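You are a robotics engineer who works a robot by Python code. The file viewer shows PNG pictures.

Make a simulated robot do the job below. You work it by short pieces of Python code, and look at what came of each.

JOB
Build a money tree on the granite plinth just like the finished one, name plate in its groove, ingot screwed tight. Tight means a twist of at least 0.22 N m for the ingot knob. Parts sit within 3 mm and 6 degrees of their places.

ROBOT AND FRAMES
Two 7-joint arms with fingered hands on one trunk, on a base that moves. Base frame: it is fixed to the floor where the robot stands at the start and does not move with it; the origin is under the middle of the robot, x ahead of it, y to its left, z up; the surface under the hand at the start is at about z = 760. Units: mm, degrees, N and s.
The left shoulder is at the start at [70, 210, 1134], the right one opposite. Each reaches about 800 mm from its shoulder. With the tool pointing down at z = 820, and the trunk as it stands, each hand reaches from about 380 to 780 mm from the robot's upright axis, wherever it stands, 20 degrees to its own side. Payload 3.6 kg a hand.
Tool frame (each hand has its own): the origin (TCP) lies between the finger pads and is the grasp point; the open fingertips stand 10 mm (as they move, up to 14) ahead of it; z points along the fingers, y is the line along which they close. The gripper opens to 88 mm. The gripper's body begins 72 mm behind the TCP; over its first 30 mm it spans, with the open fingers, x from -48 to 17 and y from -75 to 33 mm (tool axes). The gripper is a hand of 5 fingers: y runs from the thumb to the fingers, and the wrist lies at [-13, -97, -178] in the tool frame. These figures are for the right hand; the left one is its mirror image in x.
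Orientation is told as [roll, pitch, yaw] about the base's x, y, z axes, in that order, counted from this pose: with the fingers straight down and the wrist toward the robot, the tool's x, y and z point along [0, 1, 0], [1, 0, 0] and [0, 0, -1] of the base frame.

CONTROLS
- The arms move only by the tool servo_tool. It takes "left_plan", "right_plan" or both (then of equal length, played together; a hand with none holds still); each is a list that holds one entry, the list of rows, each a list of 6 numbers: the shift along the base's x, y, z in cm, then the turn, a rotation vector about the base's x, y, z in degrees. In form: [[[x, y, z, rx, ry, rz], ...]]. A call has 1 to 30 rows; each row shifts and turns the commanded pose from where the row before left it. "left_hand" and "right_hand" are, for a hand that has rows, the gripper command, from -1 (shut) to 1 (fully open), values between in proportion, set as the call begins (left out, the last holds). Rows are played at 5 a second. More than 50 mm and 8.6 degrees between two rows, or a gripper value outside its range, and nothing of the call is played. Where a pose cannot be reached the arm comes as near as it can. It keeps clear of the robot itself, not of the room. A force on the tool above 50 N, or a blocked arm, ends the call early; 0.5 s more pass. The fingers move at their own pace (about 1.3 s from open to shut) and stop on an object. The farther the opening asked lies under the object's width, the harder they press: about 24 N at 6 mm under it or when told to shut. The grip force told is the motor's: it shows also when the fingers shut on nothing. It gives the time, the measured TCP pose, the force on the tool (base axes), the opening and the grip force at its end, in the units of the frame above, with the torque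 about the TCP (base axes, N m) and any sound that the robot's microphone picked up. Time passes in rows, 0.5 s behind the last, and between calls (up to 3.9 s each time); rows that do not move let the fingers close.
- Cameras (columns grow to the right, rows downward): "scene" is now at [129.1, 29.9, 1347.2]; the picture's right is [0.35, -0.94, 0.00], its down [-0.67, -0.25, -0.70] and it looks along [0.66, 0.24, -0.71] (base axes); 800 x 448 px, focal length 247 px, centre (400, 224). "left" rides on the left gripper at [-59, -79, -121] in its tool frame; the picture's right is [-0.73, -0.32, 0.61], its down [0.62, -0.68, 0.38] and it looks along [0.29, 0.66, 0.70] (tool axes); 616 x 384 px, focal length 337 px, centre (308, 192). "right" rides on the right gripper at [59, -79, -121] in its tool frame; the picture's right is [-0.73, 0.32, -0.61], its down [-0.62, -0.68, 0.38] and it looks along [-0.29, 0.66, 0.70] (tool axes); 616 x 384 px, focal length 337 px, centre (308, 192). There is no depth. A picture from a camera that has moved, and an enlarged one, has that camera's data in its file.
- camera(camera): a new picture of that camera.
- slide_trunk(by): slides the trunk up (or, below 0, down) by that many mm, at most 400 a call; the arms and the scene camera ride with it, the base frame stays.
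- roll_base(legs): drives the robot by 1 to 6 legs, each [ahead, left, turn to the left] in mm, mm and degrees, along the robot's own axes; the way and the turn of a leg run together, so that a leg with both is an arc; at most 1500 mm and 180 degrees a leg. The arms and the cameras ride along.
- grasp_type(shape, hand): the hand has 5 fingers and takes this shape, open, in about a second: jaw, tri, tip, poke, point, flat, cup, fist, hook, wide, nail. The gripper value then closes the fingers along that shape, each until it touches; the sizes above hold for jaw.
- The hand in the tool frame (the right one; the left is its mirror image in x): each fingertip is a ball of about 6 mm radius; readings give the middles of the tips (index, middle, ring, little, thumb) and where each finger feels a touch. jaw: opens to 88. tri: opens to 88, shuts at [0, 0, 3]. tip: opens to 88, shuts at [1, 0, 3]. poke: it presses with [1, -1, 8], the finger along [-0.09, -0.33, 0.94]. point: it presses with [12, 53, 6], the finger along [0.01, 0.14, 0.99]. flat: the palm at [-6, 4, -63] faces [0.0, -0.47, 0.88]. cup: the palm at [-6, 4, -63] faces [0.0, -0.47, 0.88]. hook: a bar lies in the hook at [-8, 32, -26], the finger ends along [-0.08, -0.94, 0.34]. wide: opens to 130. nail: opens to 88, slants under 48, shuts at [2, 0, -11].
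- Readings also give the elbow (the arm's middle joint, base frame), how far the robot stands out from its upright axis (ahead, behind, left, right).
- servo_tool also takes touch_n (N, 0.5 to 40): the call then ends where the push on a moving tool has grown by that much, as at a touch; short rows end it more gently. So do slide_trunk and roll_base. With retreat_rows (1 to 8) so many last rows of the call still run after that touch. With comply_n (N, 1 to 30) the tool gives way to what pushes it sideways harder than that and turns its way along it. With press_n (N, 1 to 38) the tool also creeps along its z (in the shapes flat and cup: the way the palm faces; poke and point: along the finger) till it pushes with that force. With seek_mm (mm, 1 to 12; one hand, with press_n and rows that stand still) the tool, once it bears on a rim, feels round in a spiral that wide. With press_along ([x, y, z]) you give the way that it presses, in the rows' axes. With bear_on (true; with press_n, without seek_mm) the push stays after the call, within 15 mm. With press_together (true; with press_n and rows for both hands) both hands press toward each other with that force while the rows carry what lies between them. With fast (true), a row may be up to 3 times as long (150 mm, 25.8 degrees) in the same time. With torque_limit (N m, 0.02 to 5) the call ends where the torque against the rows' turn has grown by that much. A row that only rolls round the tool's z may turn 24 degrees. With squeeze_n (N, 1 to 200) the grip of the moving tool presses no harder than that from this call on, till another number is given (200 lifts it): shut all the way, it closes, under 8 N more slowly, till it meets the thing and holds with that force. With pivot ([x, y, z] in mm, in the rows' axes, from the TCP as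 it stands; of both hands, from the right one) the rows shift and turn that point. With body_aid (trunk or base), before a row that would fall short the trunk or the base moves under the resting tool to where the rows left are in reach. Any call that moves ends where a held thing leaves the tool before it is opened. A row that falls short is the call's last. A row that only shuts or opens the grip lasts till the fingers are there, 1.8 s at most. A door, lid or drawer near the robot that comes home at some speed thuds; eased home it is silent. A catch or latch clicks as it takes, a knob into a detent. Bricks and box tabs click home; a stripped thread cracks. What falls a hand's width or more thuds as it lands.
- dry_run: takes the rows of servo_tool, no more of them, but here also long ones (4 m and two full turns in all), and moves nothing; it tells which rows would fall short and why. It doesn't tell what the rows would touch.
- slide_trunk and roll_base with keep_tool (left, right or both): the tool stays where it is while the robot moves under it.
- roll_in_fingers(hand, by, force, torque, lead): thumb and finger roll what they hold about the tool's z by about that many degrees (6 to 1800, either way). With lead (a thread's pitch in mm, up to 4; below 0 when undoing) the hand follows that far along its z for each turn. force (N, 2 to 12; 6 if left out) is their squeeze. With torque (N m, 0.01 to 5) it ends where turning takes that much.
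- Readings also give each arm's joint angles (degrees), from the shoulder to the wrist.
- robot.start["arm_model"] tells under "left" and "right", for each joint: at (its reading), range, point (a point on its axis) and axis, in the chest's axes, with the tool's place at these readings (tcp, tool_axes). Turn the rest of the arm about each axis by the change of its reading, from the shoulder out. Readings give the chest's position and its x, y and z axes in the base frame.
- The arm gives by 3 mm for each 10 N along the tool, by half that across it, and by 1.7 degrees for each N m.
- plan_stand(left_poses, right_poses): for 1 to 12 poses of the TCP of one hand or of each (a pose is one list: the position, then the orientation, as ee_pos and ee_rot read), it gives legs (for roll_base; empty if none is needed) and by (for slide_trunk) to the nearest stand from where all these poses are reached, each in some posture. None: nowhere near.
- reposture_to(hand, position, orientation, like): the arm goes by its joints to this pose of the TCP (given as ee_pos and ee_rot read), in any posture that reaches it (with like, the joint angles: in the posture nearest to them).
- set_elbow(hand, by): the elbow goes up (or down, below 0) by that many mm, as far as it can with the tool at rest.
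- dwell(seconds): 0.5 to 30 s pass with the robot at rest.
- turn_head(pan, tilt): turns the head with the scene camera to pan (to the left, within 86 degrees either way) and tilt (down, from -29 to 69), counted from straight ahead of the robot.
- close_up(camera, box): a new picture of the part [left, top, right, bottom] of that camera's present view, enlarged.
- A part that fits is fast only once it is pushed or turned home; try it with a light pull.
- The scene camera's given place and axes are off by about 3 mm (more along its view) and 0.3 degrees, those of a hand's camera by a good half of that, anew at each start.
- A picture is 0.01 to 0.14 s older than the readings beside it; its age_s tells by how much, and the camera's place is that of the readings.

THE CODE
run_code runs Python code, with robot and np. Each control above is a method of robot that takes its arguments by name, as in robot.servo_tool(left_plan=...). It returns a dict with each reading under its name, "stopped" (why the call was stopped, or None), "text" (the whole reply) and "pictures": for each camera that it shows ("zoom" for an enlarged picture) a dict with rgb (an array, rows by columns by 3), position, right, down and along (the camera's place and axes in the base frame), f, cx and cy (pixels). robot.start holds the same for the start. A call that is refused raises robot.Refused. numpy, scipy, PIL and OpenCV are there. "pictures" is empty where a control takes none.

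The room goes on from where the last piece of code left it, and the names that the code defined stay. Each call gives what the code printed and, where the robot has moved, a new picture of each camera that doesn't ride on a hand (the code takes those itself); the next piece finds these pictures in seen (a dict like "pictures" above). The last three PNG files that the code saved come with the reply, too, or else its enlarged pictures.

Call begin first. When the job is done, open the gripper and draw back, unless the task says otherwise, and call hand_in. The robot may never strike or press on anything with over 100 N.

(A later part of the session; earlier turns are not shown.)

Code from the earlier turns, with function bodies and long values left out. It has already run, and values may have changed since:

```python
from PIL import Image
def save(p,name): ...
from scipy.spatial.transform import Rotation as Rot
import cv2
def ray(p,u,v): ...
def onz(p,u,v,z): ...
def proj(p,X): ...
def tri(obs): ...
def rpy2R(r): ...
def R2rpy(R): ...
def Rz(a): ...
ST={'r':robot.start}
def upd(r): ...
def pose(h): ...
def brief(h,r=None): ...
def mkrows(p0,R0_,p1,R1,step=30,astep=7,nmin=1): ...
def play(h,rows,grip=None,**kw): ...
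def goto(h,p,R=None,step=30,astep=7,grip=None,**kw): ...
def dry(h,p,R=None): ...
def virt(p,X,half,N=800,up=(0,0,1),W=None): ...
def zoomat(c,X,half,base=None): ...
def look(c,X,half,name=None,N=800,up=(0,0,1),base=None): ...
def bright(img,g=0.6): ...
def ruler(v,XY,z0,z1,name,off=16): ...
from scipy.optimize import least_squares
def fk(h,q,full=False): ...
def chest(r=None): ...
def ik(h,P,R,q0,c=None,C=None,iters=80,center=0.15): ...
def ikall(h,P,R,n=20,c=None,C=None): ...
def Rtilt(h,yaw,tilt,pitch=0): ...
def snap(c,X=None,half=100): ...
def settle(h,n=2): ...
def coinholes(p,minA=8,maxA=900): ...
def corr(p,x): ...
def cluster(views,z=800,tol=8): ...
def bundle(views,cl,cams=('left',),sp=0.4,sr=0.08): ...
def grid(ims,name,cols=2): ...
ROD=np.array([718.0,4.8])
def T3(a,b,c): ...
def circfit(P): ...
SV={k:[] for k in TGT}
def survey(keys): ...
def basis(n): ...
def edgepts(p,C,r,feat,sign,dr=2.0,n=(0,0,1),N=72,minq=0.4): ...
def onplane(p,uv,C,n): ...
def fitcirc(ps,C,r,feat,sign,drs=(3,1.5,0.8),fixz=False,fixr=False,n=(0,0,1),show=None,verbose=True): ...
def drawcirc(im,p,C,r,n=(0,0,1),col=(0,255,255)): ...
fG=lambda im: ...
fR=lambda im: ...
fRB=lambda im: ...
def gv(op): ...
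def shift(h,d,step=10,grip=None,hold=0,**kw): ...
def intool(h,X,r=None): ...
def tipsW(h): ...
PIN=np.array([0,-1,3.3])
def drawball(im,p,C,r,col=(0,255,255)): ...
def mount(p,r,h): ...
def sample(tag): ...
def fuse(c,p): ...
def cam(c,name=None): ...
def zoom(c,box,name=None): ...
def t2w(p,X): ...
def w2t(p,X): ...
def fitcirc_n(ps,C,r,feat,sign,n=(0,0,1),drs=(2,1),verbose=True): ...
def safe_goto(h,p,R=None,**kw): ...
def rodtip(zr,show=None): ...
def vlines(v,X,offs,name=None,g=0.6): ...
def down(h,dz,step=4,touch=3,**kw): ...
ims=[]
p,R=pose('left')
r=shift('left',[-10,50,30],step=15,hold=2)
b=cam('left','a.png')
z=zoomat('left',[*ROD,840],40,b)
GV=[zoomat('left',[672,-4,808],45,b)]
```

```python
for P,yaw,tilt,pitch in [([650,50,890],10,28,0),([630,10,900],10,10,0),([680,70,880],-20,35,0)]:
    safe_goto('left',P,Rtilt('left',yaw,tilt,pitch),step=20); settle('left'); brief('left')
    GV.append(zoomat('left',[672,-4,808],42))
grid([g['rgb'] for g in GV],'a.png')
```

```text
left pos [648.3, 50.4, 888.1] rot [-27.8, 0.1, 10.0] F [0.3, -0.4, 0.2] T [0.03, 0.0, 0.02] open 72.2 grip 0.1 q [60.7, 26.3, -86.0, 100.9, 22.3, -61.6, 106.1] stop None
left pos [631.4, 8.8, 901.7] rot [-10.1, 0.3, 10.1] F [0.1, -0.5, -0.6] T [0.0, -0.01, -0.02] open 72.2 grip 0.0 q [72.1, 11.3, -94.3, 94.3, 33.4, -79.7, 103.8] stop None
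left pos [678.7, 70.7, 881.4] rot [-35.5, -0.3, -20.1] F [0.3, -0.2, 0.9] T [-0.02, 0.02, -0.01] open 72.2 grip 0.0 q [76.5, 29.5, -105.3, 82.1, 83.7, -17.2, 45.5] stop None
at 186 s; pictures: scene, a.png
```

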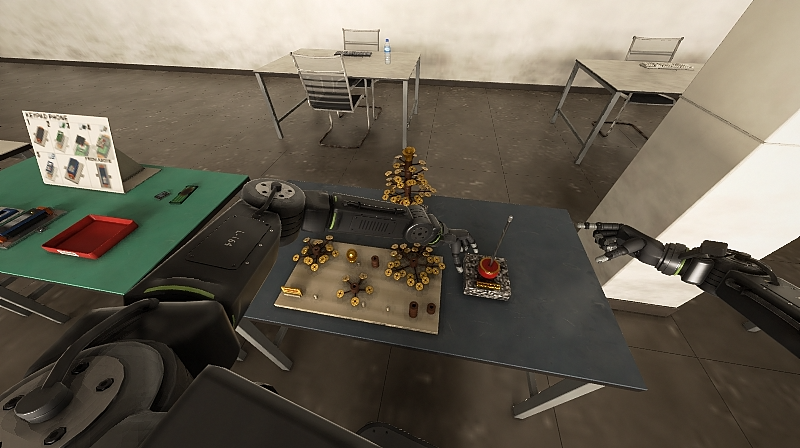

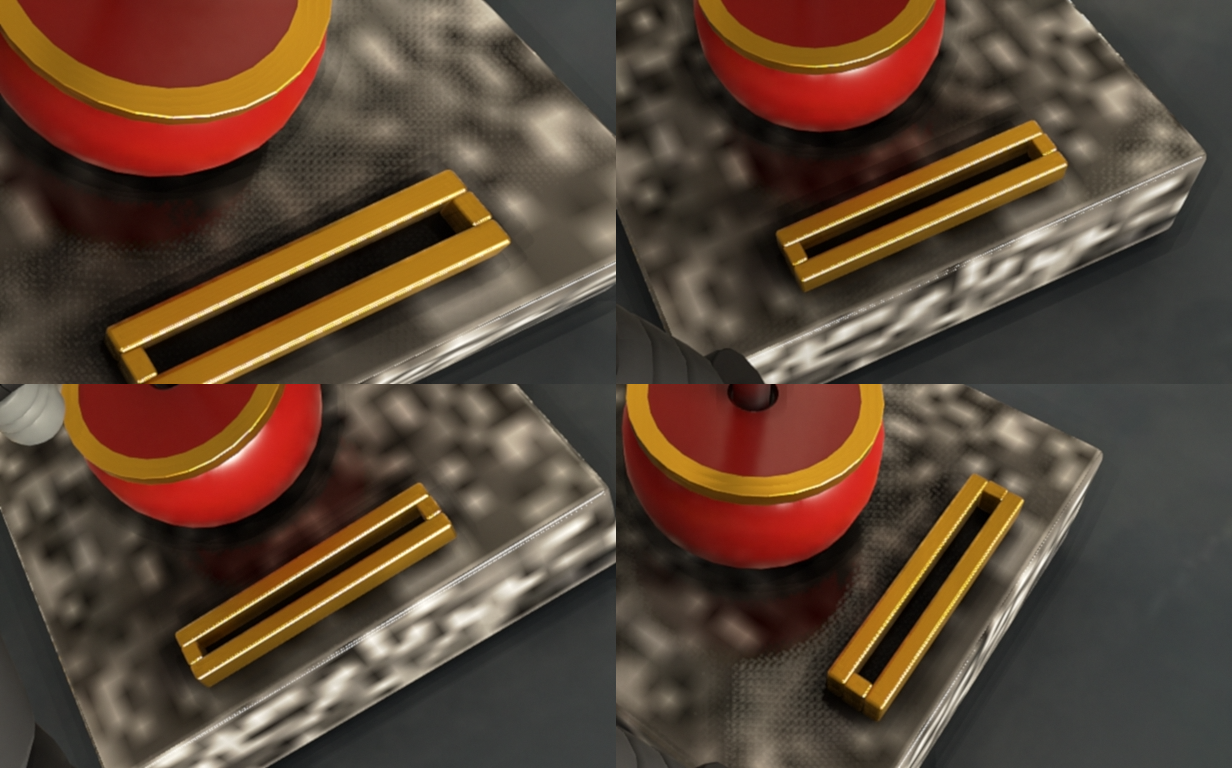

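```python
gR,e1=tri([(GV[0],472,209),(GV[1],1042-616,144),(GV[2],429,508-384),(GV[3],994-616,490-384)])
gL,e2=tri([(GV[0],139,364),(GV[1],795-616,252),(GV[2],192,653-384),(GV[3],856-616,685-384)])
print(gR,e1,gL,e2,(gR+gL)/2,np.linalg.norm(gL-gR),np.degrees(np.arctan2(*(gL-gR)[1::-1]))-90, np.linalg.norm((gR+gL)[:2]/2-ROD))
def ortho(p,C,ex,ey,hw,hh,s=12,gridmm=5):
    ex=np.array(ex,float);ey=np.array(ey,float)
    uu,vv=np.meshgrid((np.arange(int(2*hw*s))+.5)/s-hw,(np.arange(int(2*hh*s))+.5)/s-hh)
    m=proj(p,np.array(C)+uu[...,None]*ex-vv[...,None]*ey).astype(np.float32)-.5
    im=bright(cv2.remap(np.ascontiguousarray(p['rgb']),m[...,0],m[...,1],cv2.INTER_CUBIC),0.7).copy()
    if gridmm:
        for a in np.arange(-(hw//gridmm)*gridmm,hw+.1,gridmm):
            for b_ in np.arange(-(hh//gridmm)*gridmm,hh+.1,gridmm):
                cv2.circle(im,(int((a+hw)*s),int((hh-b_)*s)),3 if a==0 and b_==0 else 1,(0,255,255),-1)
    return im
GC=(gR+gL)/2; PY=10.4
exr=Rz(PY)@[0,-1,0]; eyf=Rz(PY)@[1,0,0]
grid([ortho(g,GC,exr,eyf,40,10,14) for g in GV],'a.png',1)
```

```text
[676.17 -33.13 808.  ] [0.19, 0.96, 0.5, 0.56] [665.53  26.31 807.45] [0.34, 0.72, 0.32, 0.56] [670.85  -3.41 807.72] 60.385671298155 10.147937987649726 47.86225047791447
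at 186 s; pictures: a.png
```

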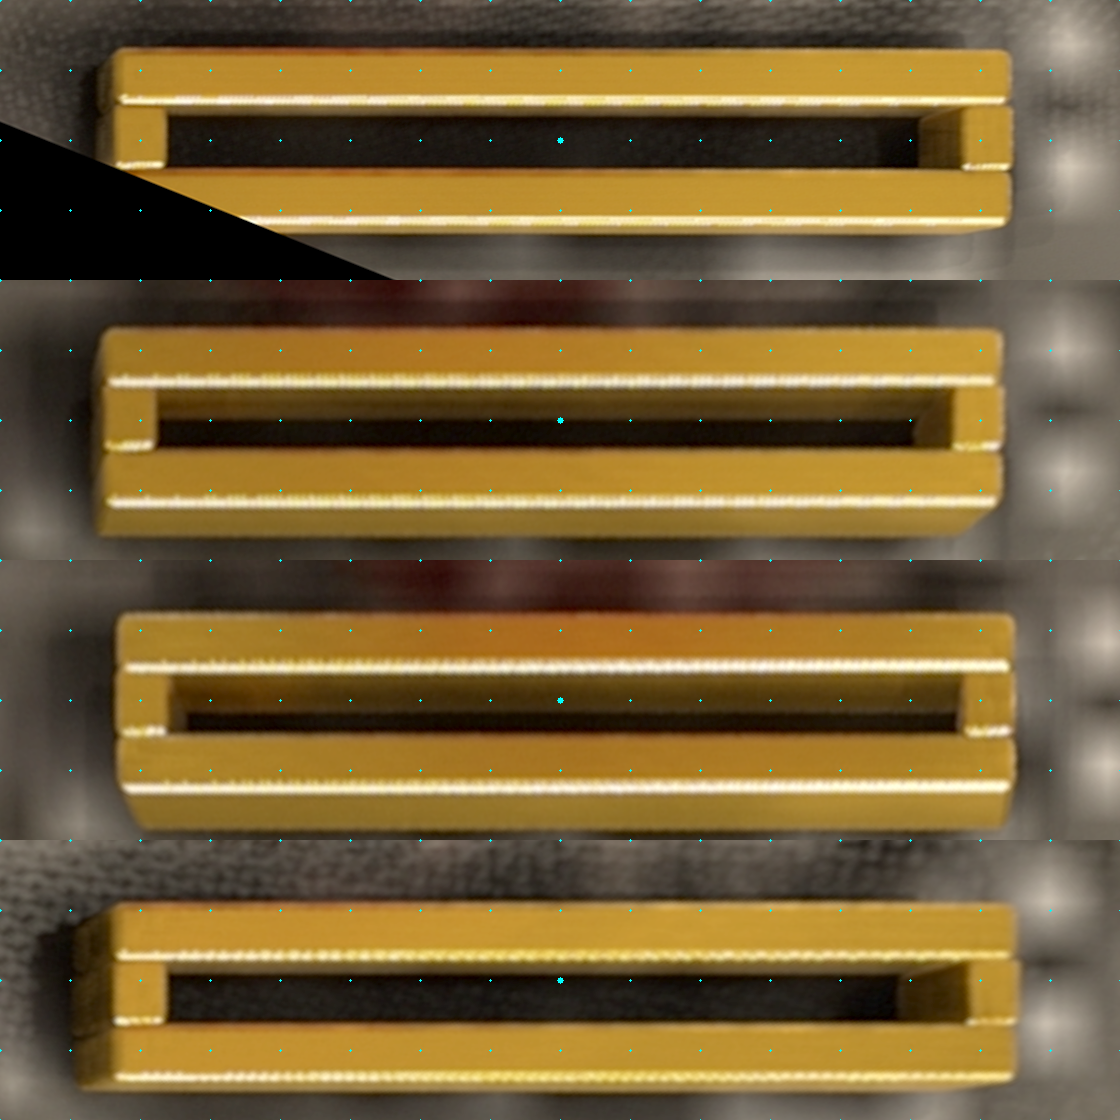

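```python
safe_goto('left',[640,200,930],Rtilt('left',0,28)); 
PV=[]; PL0=np.array([463,522,795.])
for P,yaw,tilt,pitch in [([500,560,900],10,28,0),([470,560,870],15,15,0),([450,550,860],20,20,-20)]:
    safe_goto('left',P,Rtilt('left',yaw,tilt,pitch),step=25); settle('left'); brief('left'); print(ST['r']['left_elbow'])
    PV.append(zoomat('left',PL0,42))
grid([g['rgb'] for g in PV]+[SV['plate'][0]['rgb']],'a.png')
```

```text
left pos [499.1, 558.6, 899.8] rot [-28.5, 0.0, 10.0] F [-0.5, 0.1, -0.5] T [0.0, 0.0, 0.01] open 72.2 grip 0.1 q [78.9, 102.2, -110.7, 99.4, 135.8, -23.2, -22.4] stop None
[139.8, 595.7, 1205.4]
left pos [474.7, 558.7, 870.5] rot [-14.8, -0.1, 14.8] F [-0.3, -0.4, 0.6] T [0.01, -0.01, -0.01] open 72.2 grip 0.1 q [55.5, 103.9, -96.6, 110.5, 65.1, -10.6, 44.8] stop None
[140.5, 595.6, 1231.7]
left pos [447.7, 551.2, 857.9] rot [-19.9, -19.9, 20.2] F [-0.5, 0.5, 0.2] T [0.0, -0.03, 0.0] open 72.2 grip 0.0 q [110.4, 126.3, -144.5, 114.2, 16.2, -3.5, 67.5] stop None
[31.7, 546.9, 1126.1]
at 196 s; pictures: scene, a.png
```

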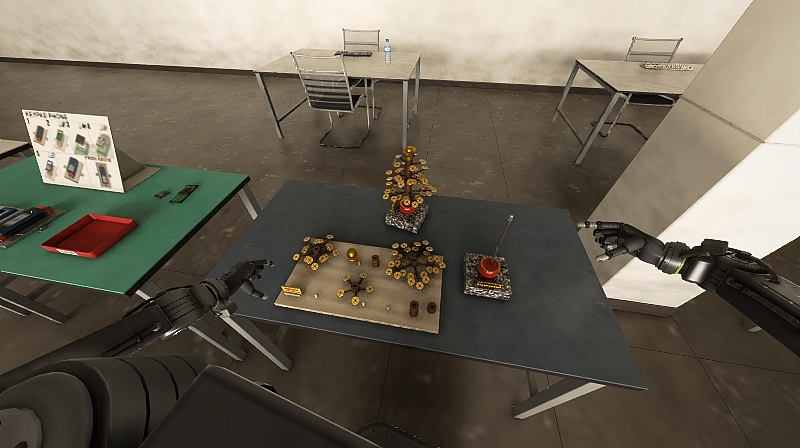

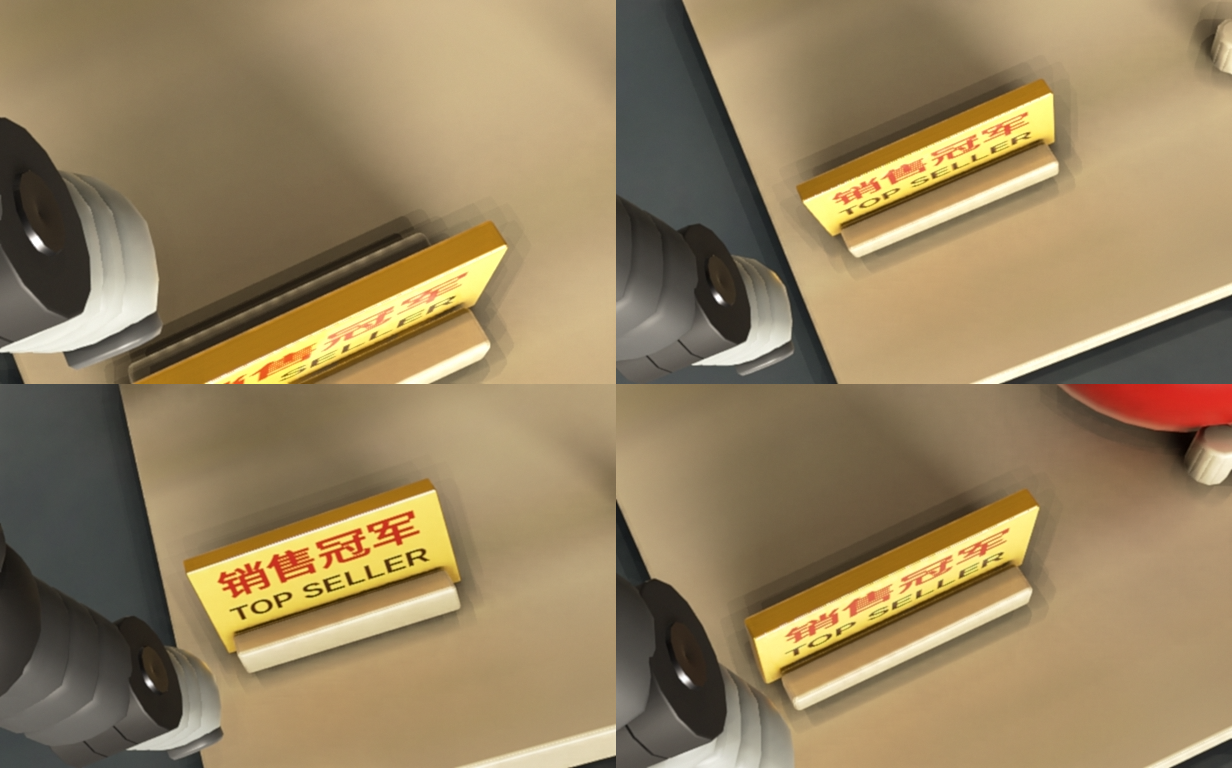

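```python
P4=SV['plate'][0]
fr,e=tri([(PV[0],507.5,246),(PV[1],1053-616,94),(PV[2],435,489-384),(P4,1039-616,506-384)]); print(fr,e)
br,e=tri([(PV[0],491,221),(PV[1],1044-616,79),(PV[2],429,478-384),(P4,1028-616,489-384)]); print(br,e)
fl,e=tri([(PV[1],803-616,201),(PV[2],187,573-384),(P4,752-616,639-384)]); print(fl,e)
bl,e=tri([(PV[1],796-616,186),(PV[2],184,561-384),(P4,744-616,618-384)]); print(bl,e)
blo,e=tri([(PV[1],833-616,236),(PV[2],229,652-384),(P4,768-616,683-384)]); print(blo,e)
PC=(fr+br+fl+bl)/4; print(PC,np.linalg.norm(fl-fr),np.linalg.norm(bl-br),np.degrees(np.arctan2(*(fl+bl-fr-br)[1::-1]))-90)
grid([ortho(g,PC,exr,eyf,36,8,14) for g in PV+[P4]],'a.png',1)
Image.fromarray(ortho(PV[2],PC-2*eyf-[0,0,15],exr,[0,0,1],36,20,14)).save('b.png')
```

```text
[474.18 491.03 804.05] [0.38, 0.91, 1.49, 1.21]
[477.67 491.43 803.61] [0.29, 0.95, 1.45, 1.29]
[465.12 545.7  802.08] [0.81, 1.24, 1.04]
[468.6  546.25 802.04] [0.74, 1.36, 1.28]
[464.49 545.18 772.07] [0.9, 1.46, 1.27]
[471.39 518.6  802.94] 55.450387665214 55.58909890521547 9.401130176192282
at 196 s; pictures: a.png, b.png
```

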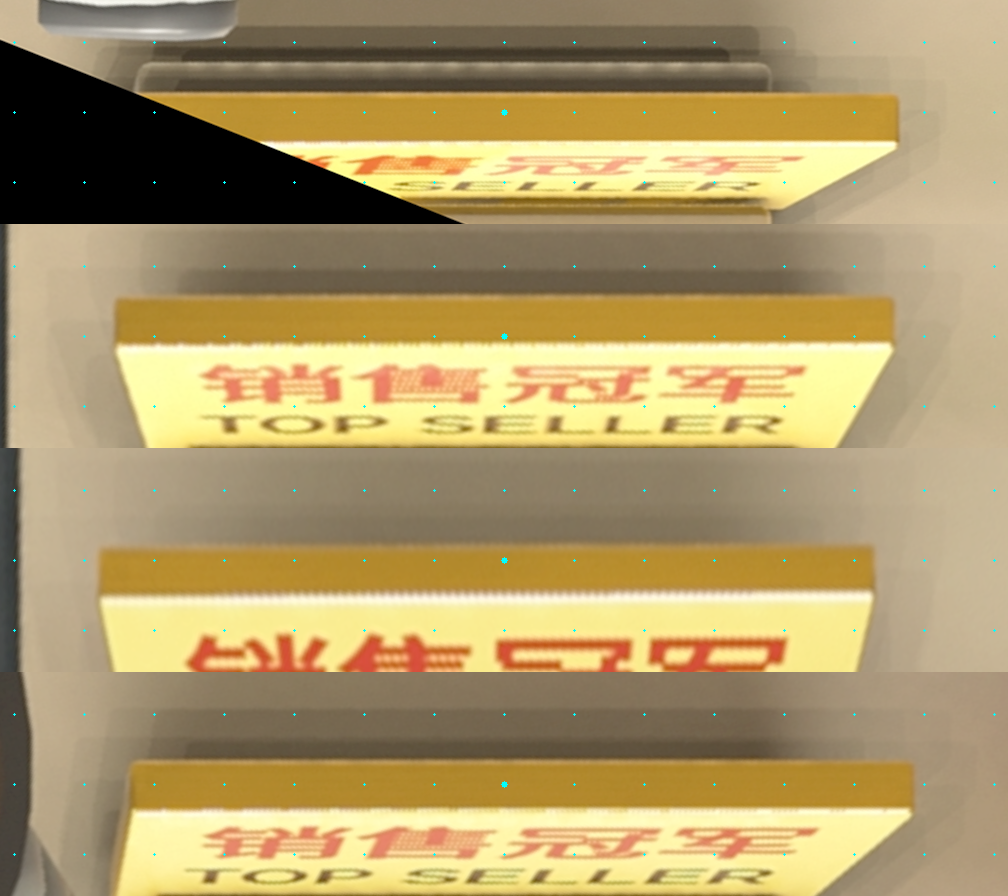

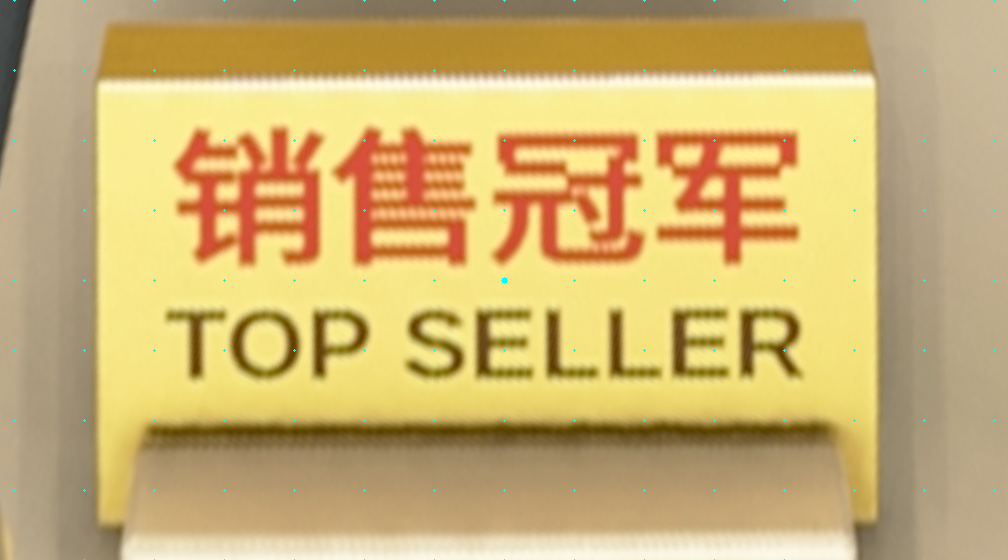

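```python
Rp=Rtilt('left',10.4,30)
Gp=np.array([471.4,518.6,802.5-6.5])-4*exr
safe_goto('left',[490,540,900],Rp); brief('left')
q=ik('left',[490,540,900],Rp,[40,100,-75,105,50,-5,65])[0]; print(q)
r=upd(robot.reposture_to(hand='left',position=[490,540,900],orientation=list(map(float,R2rpy(Rp))),like=[40,100,-75,105,50,-5,65])); brief('left')
safe_goto('left',Gp-Rp@PIN+[0,0,25],Rp,grip=gv(24),step=15); settle('left',3); brief('left'); print(ST['r']['left_fingertips'],ST['r']['left_elbow'])
b=cam('left','a.png'); z=zoomat('left',PC,40,b); save(z,'b.png')
Image.fromarray(ortho(z,PC,exr,eyf,36,8,14)).save('c.png')
```

```text
left pos [490.2, 538.5, 901.1] rot [-30.2, 0.2, 10.4] F [-0.2, 0.0, 1.2] T [0.01, 0.01, -0.02] open 72.2 grip 0.0 q [20.9, 104.7, -66.6, 103.9, 6.8, 16.4, 116.3] stop None
[ -9.88 110.25 -46.21 103.23  45.07  21.34  84.68]
left pos [490.6, 541.0, 899.5] rot [-30.2, 0.1, 10.4] F [0.1, 0.0, 0.8] T [0.0, -0.01, 0.01] open 72.2 grip 0.0 q [6.0, 106.2, -56.4, 103.3, 25.6, 17.7, 99.9] stop None
left pos [471.6, 523.3, 824.6] rot [-29.7, -0.2, 10.3] F [-0.2, 0.4, -0.2] T [-0.04, 0.0, 0.0] open 22.7 grip 0.1 q [15.6, 95.5, -70.7, 99.8, 39.4, 14.9, 77.6] stop None
[[0.1, 17.2, 3.3], [6.8, -4.5, -39.0], [20.8, -6.0, -45.8], [30.6, -7.1, -52.5], [-0.1, -19.3, 3.2]] [189.2, 599.6, 1213.3]
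at 201 s; pictures: scene, a.png, b.png, c.png
```

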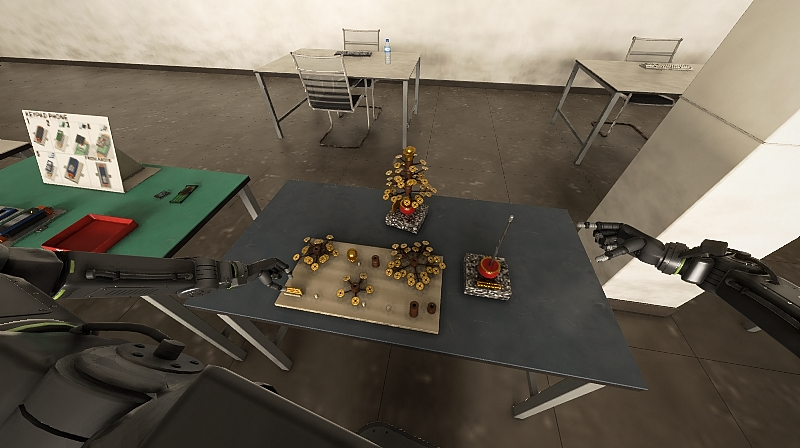

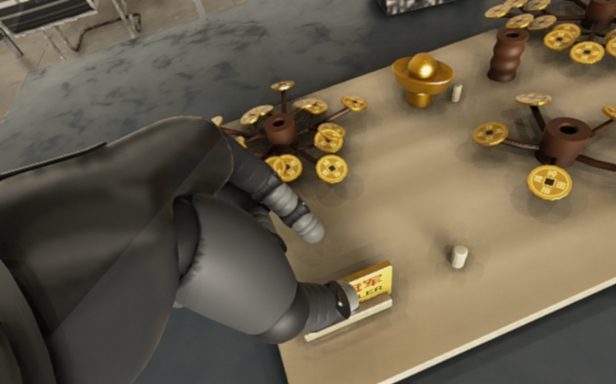

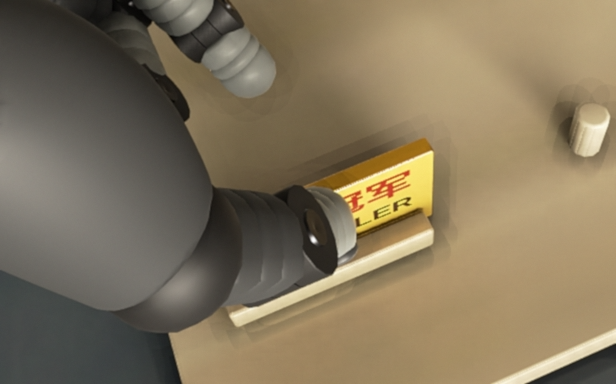

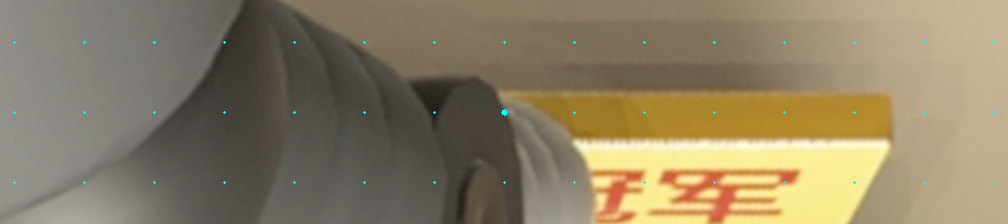

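```python
tg=PC-0.3*eyf-4*exr; tg[2]=796.0
d=tg-t2w(z,[0,-1,3.3]); print(d)
shift('left',[d[0],d[1],0]); st=down('left',-d[2],step=4,touch=4)
assert not st
zb=zoomat('left',PC,40)
r=play('left',[[0.]*6]*6,grip=-1,squeeze_n=20); brief('left'); print(r['left_mean force'],r['left_fingertips'],r.get('left_touch'))
za=zoomat('left',PC,40); s=zoomat('scene',PC,50)
grid([zb['rgb'],za['rgb'],s['rgb']],'a.png')
```

```text
[ -0.44   1.08 -26.35]
left [471.1, 524.8, 798.3] [-29.7, -0.2, 10.4] F [-0.09, -0.02, 0.33] open 22.7 q [15.1, 91.1, -71.7, 95.4, 41.0, 15.9, 74.4] None
left pos [470.9, 524.8, 798.2] rot [-29.7, -0.2, 10.4] F [-0.1, 0.7, 0.5] T [0.01, 0.02, 0.01] open 1.7 grip 20.0 q [15.1, 91.1, -71.7, 95.5, 41.0, 15.9, 74.4] stop None
[-0.42, -0.02, 0.12] [[-0.7, 5.7, 2.7], [6.7, -1.7, -47.9], [21.6, -5.6, -54.2], [31.2, -4.5, -59.2], [-1.7, -4.7, 1.8]] [[-1.0, 2.6, 2.4], None, None, None, [-0.2, -0.2, 2.1]]
at 207 s; pictures: scene, a.png
```

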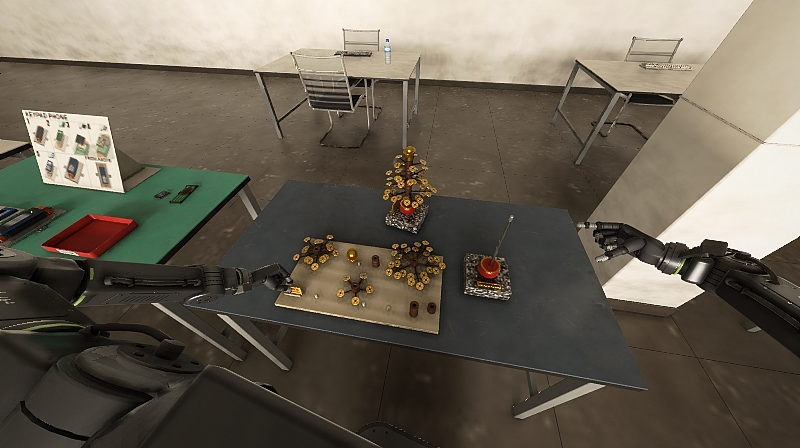

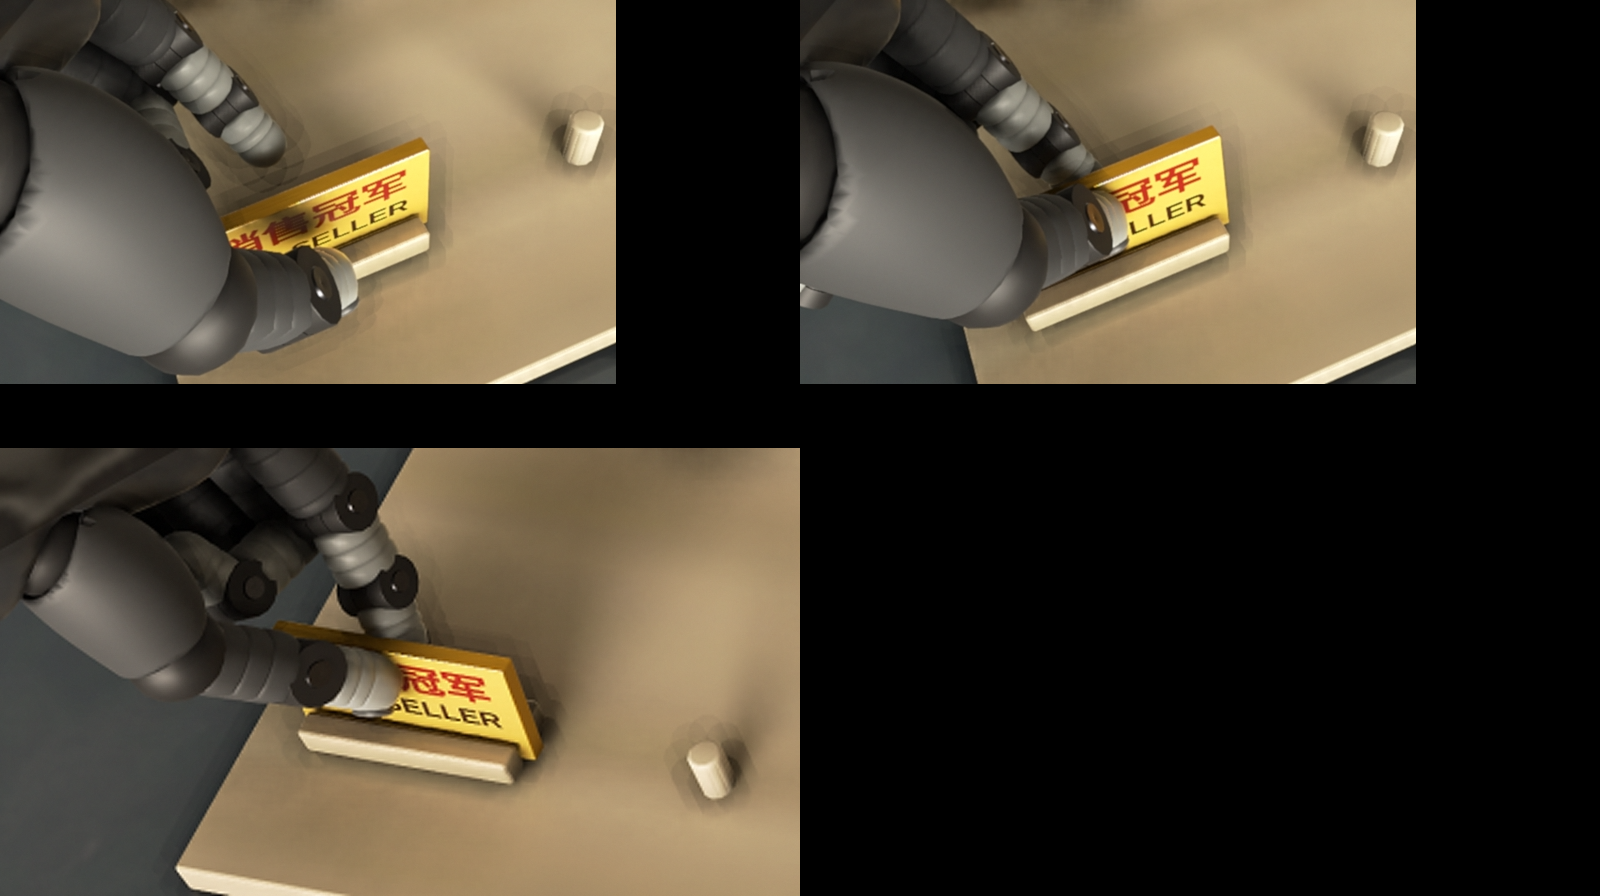

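```python
r=shift('left',[0,0,14],step=2,hold=2,touch_n=6); brief('left'); print(r['left_mean force'],r.get('left_touch'))
r=shift('left',[0,0,30],step=6,hold=2); brief('left'); print(r['left_mean force'],r['left_fingertips'],r.get('left_touch'))
b=cam('left'); X_=t2w(b,[0,0,3])+[0,0,-10]; za=zoomat('left',X_+10*exr,28,b); save(za,'a.png'); s=zoomat('scene',X_,40); save(s,'b.png')
```

```text
left pos [471.9, 523.6, 810.2] rot [-29.7, -0.2, 10.4] F [0.4, 0.4, -0.5] T [0.03, -0.01, 0.02] open 2.2 grip 20.5 q [15.2, 93.3, -71.3, 97.6, 40.7, 15.5, 75.5] stop None
[-0.22, 0.24, -0.54] [[-1.2, 3.1, 1.4], None, None, None, [-1.2, -1.1, 1.3]]
left pos [471.4, 524.9, 841.3] rot [-29.7, -0.2, 10.4] F [0.7, 0.7, -0.8] T [-0.01, 0.0, 0.02] open 1.2 grip 19.7 q [14.6, 98.3, -69.0, 102.1, 38.4, 14.8, 80.0] stop None
[-0.11, -0.17, -0.61] [[-0.7, 5.7, 2.7], [7.5, -2.5, -49.5], [21.0, -3.9, -55.2], [31.2, -4.5, -59.2], [0.5, -5.4, 2.1]] [[0.3, 2.7, 2.0], None, None, None, [-0.2, -1.1, 2.1]]
at 211 s; pictures: scene, a.png, b.png
```

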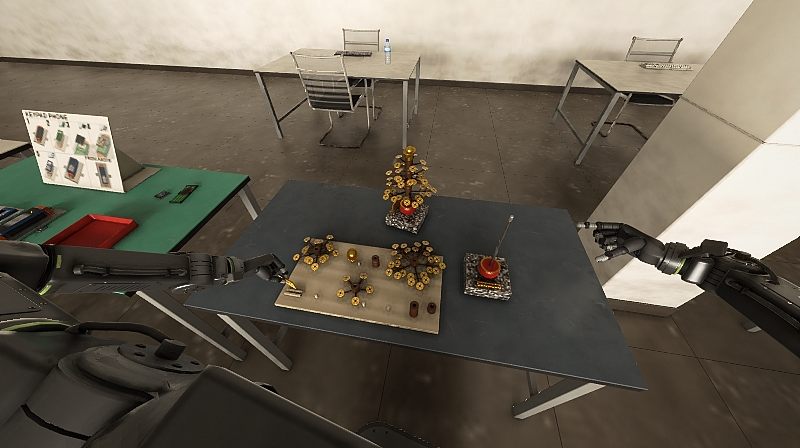

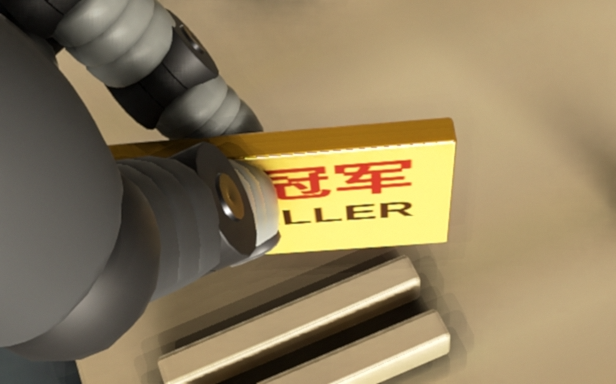

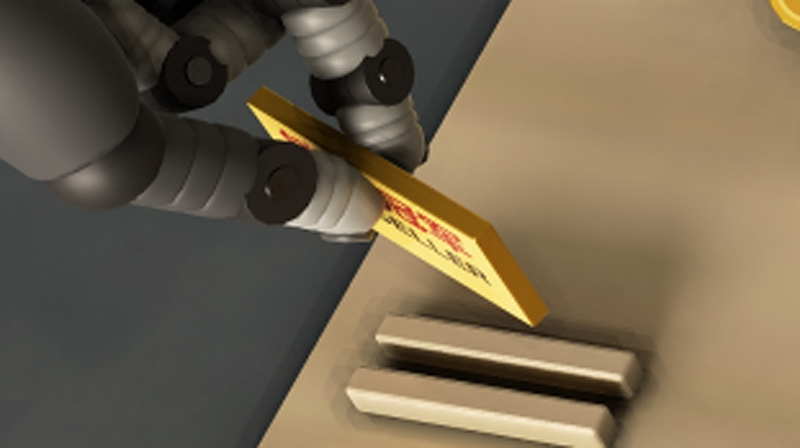

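```python
# plate frame: x right (as read), y to the back, z up; origin at top centre
W2,TH2,HH=27.9,1.75,32.0
def pc(sx,sy,sz): return np.array([sx*W2,sy*TH2,-sz*HH])
RP0=np.c_[exr,eyf,[0,0,1]]
def fitplate(ptsL,linesL,pL,ptsS=(),pS=None,x0=None):
    def res(x):
        R=Rot.from_rotvec(x[3:6],degrees=True).as_matrix()@RP0; e=[]
        for k,uv in ptsL: e+=list(proj(pL,x[:3]+R@pc(*k))-uv)
        for (k1,k2),uv in linesL:
            a=proj(pL,x[:3]+R@pc(*k1)); b_=proj(pL,x[:3]+R@pc(*k2)); t=(b_-a)/np.linalg.norm(b_-a); d=np.array(uv)-a; e.append(t[0]*d[1]-t[1]*d[0])
        for k,uv in ptsS: e+=list(proj(pS,x[:3]+R@pc(*k)+x[6:9])-uv)
        return np.r_[e,x[6:9]/3]
    o=least_squares(res,np.r_[x0,0,0,0,0,0,0]); x=o.x
    print('top centre',x[:3],'rotvec in (right,back,up)',RP0.T@x[3:6],'scene off',x[6:9],'rms',np.sqrt((o.fun**2).mean()))
    return x[:3],Rot.from_rotvec(x[3:6],degrees=True).as_matrix()@RP0
pP,RPl=fitplate([((1,-1,0),(456.5,140)),((1,1,0),(452,118)),((1,-1,1),(447,242))],[(((1,1,0),(-1,1,0)),(115,145)),(((1,-1,0),(-1,-1,0)),(245,158.5)),(((1,-1,1),(-1,-1,1)),(275,253.5))],za,
 [((-1,-1,0),(247,103)),((-1,1,0),(262,86)),((1,-1,0),(476,238)),((1,1,0),(491,221)),((1,-1,1),(533,327)),((1,1,1),(549,311))],s,X_+[0,0,16])
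print('in tool',w2t(za,pP),za['tR'].T@RPl)
r=upd(robot.dwell(seconds=5)); print(r['left_fingertips'],r.get('left_touch'))
za2=zoomat('left',X_+10*exr,28); grid([za['rgb'],za2['rgb']],'a.png')
```

```text
top centre [474.26 520.92 844.34] rotvec in (right,back,up) [  2.18   0.49 -19.11] scene off [ 1.34  6.33 -0.5 ] rms 0.7113795020194555
in tool [-5.06  2.11  0.16] [[-0.81 -0.3  -0.5 ]
 [-0.33  0.94 -0.04]
 [ 0.48  0.13 -0.87]]
[[-0.7, 5.7, 2.7], [7.5, -2.5, -49.5], [21.0, -3.9, -55.2], [31.2, -4.5, -59.2], [-1.5, -4.7, 2.3]] [[-1.9, 3.5, 3.1], None, None, None, [-2.1, -1.0, 2.1]]
at 216 s; pictures: scene, a.png
```

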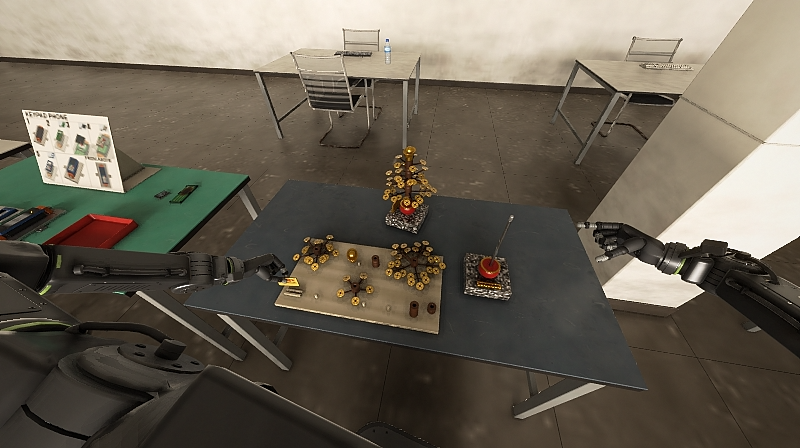

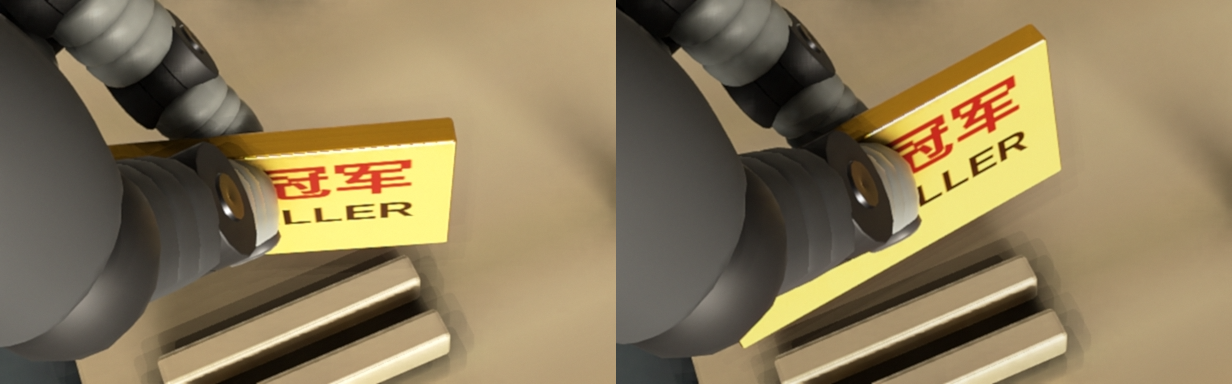

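```python
r=shift('left',[0,0,-25],step=5,hold=1,touch_n=4); brief('left')
X_=X_+[0,0,-25]; ims=[]
for i in range(3):
    r=upd(robot.dwell(seconds=0.7)); print(r['left_fingertips'][0],r['left_fingertips'][4],r['left_finger_force']); ims.append(zoomat('left',X_+10*exr,28)['rgb'])
r=play('left',[[0.]*6]*3,grip=-1,squeeze_n=8)
for i in range(6):
    r=upd(robot.dwell(seconds=0.7)); print(r['left_fingertips'][0],r['left_fingertips'][4],r['left_finger_force']); ims.append(zoomat('left',X_+10*exr,28)['rgb'])
grid(ims,'a.png',3)
```

```text
STOPPED: stopped in row 6 (left hand): the held thing left the tool; the commanded pose is now the measured one
left pos [471.6, 523.9, 819.9] rot [-29.7, -0.2, 10.4] F [-0.1, -0.4, 0.0] T [-0.01, -0.01, 0.01] open 2.6 grip 19.9 q [14.8, 94.7, -70.3, 98.9, 39.9, 15.2, 76.9] stop stopped in row 6 (left hand): the held thing left the tool; the commanded pose is now the measured one
[-3.6, -6.5, 0.5] [5.6, 4.0, -1.5] 13.2
[-3.6, -6.5, 0.5] [6.3, 2.8, -0.8] 20.1
[-4.0, -13.2, -3.2] [5.5, 6.9, -2.5] 19.8
[-2.5, -5.2, 0.8] [5.2, 1.9, -0.6] 8.2
[-2.5, -5.2, 0.8] [5.2, 1.9, -0.6] 7.9
[-2.5, -5.2, 0.8] [5.2, 1.9, -0.6] 7.8
[-2.5, -5.2, 0.8] [5.2, 1.9, -0.6] 7.9
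[-2.5, -5.2, 0.8] [5.2, 1.9, -0.6] 8.2
[-2.5, -5.2, 0.8] [5.2, 1.9, -0.6] 7.7
at 227 s; pictures: scene, a.png
```

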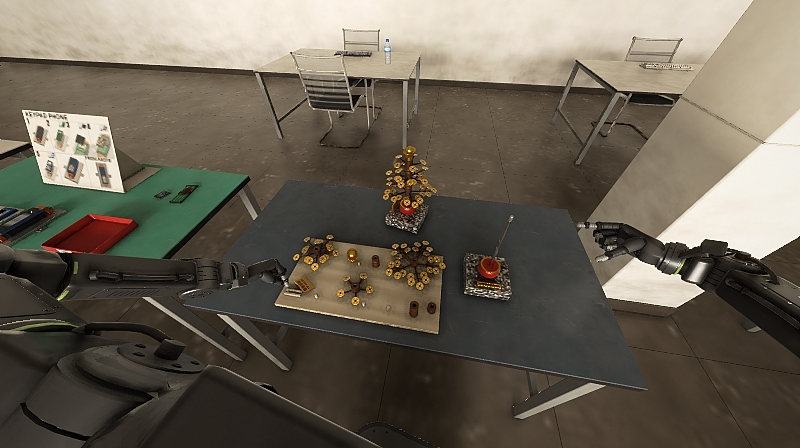

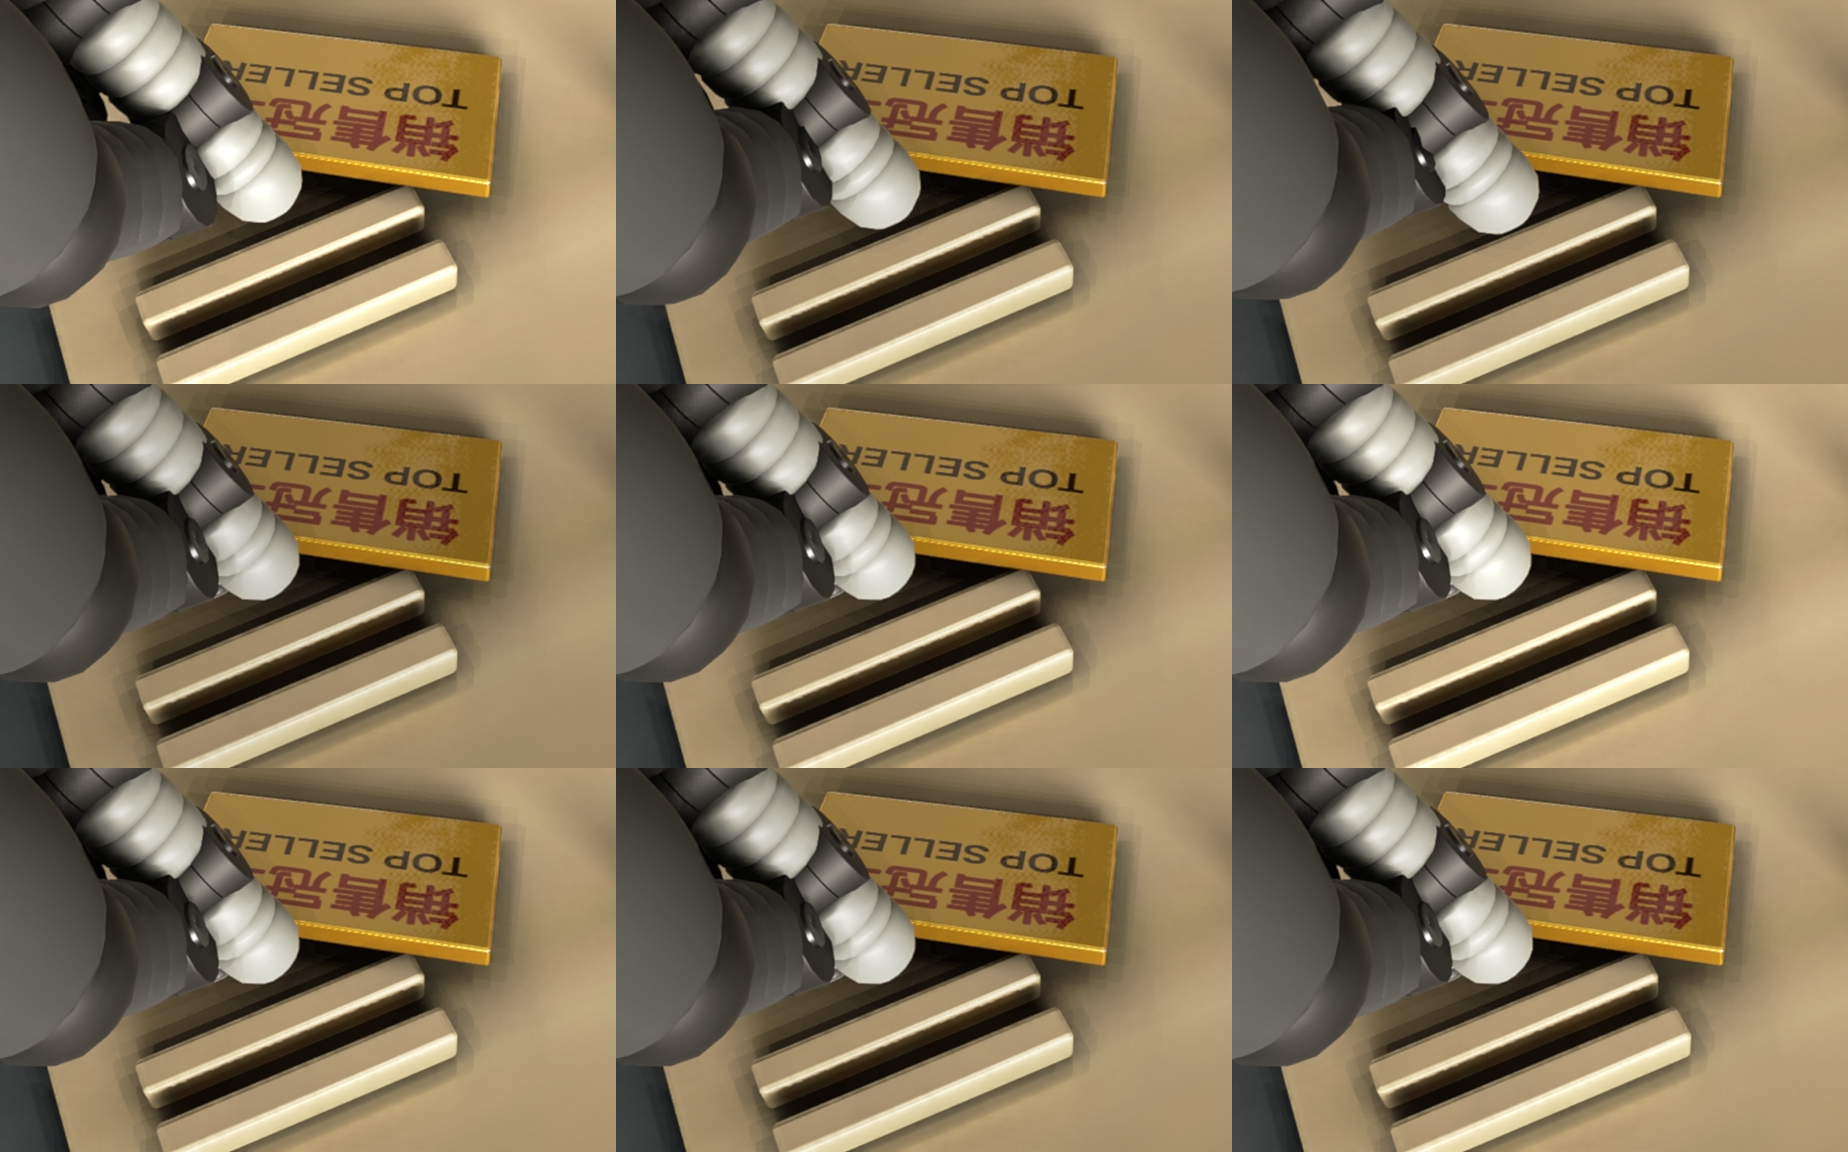

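```python
r=shift('left',[0,0,20],step=10); r=play('left',[[0.]*6]*4,grip=gv(70))
PV=[]; PL0=np.array([492,505,778.])
for P,yaw,tilt,pitch in [([490,550,860],10,28,0),([470,540,860],20,15,-10),([500,560,850],-15,40,0)]:
    safe_goto('left',P,Rtilt('left',yaw,tilt,pitch),step=20); settle('left'); brief('left')
    PV.append(zoomat('left',PL0,45))
s=zoomat('scene',PL0,55); save(s,'b.png')
grid([g['rgb'] for g in PV],'a.png')
```

```text
left pos [490.6, 549.4, 858.3] rot [-28.3, 0.2, 9.8] F [0.5, -0.3, 0.4] T [0.0, 0.03, 0.0] open 70.0 grip 0.1 q [3.9, 99.4, -55.3, 97.5, 21.7, 16.7, 98.6] stop None
left pos [470.4, 540.6, 859.9] rot [-14.9, -10.5, 20.0] F [-0.2, -0.7, -1.3] T [0.03, -0.01, 0.02] open 70.0 grip 0.0 q [-14.5, 108.7, -49.8, 117.4, 130.2, 32.1, -8.0] stop None
left pos [497.8, 561.5, 849.7] rot [-40.1, 0.3, -14.8] F [-0.6, -0.2, 0.6] T [-0.02, 0.01, 0.02] open 70.0 grip 0.1 q [-2.1, 73.8, -19.6, 64.2, -37.7, 64.6, 130.0] stop None
at 238 s; pictures: scene, b.png, a.png
```

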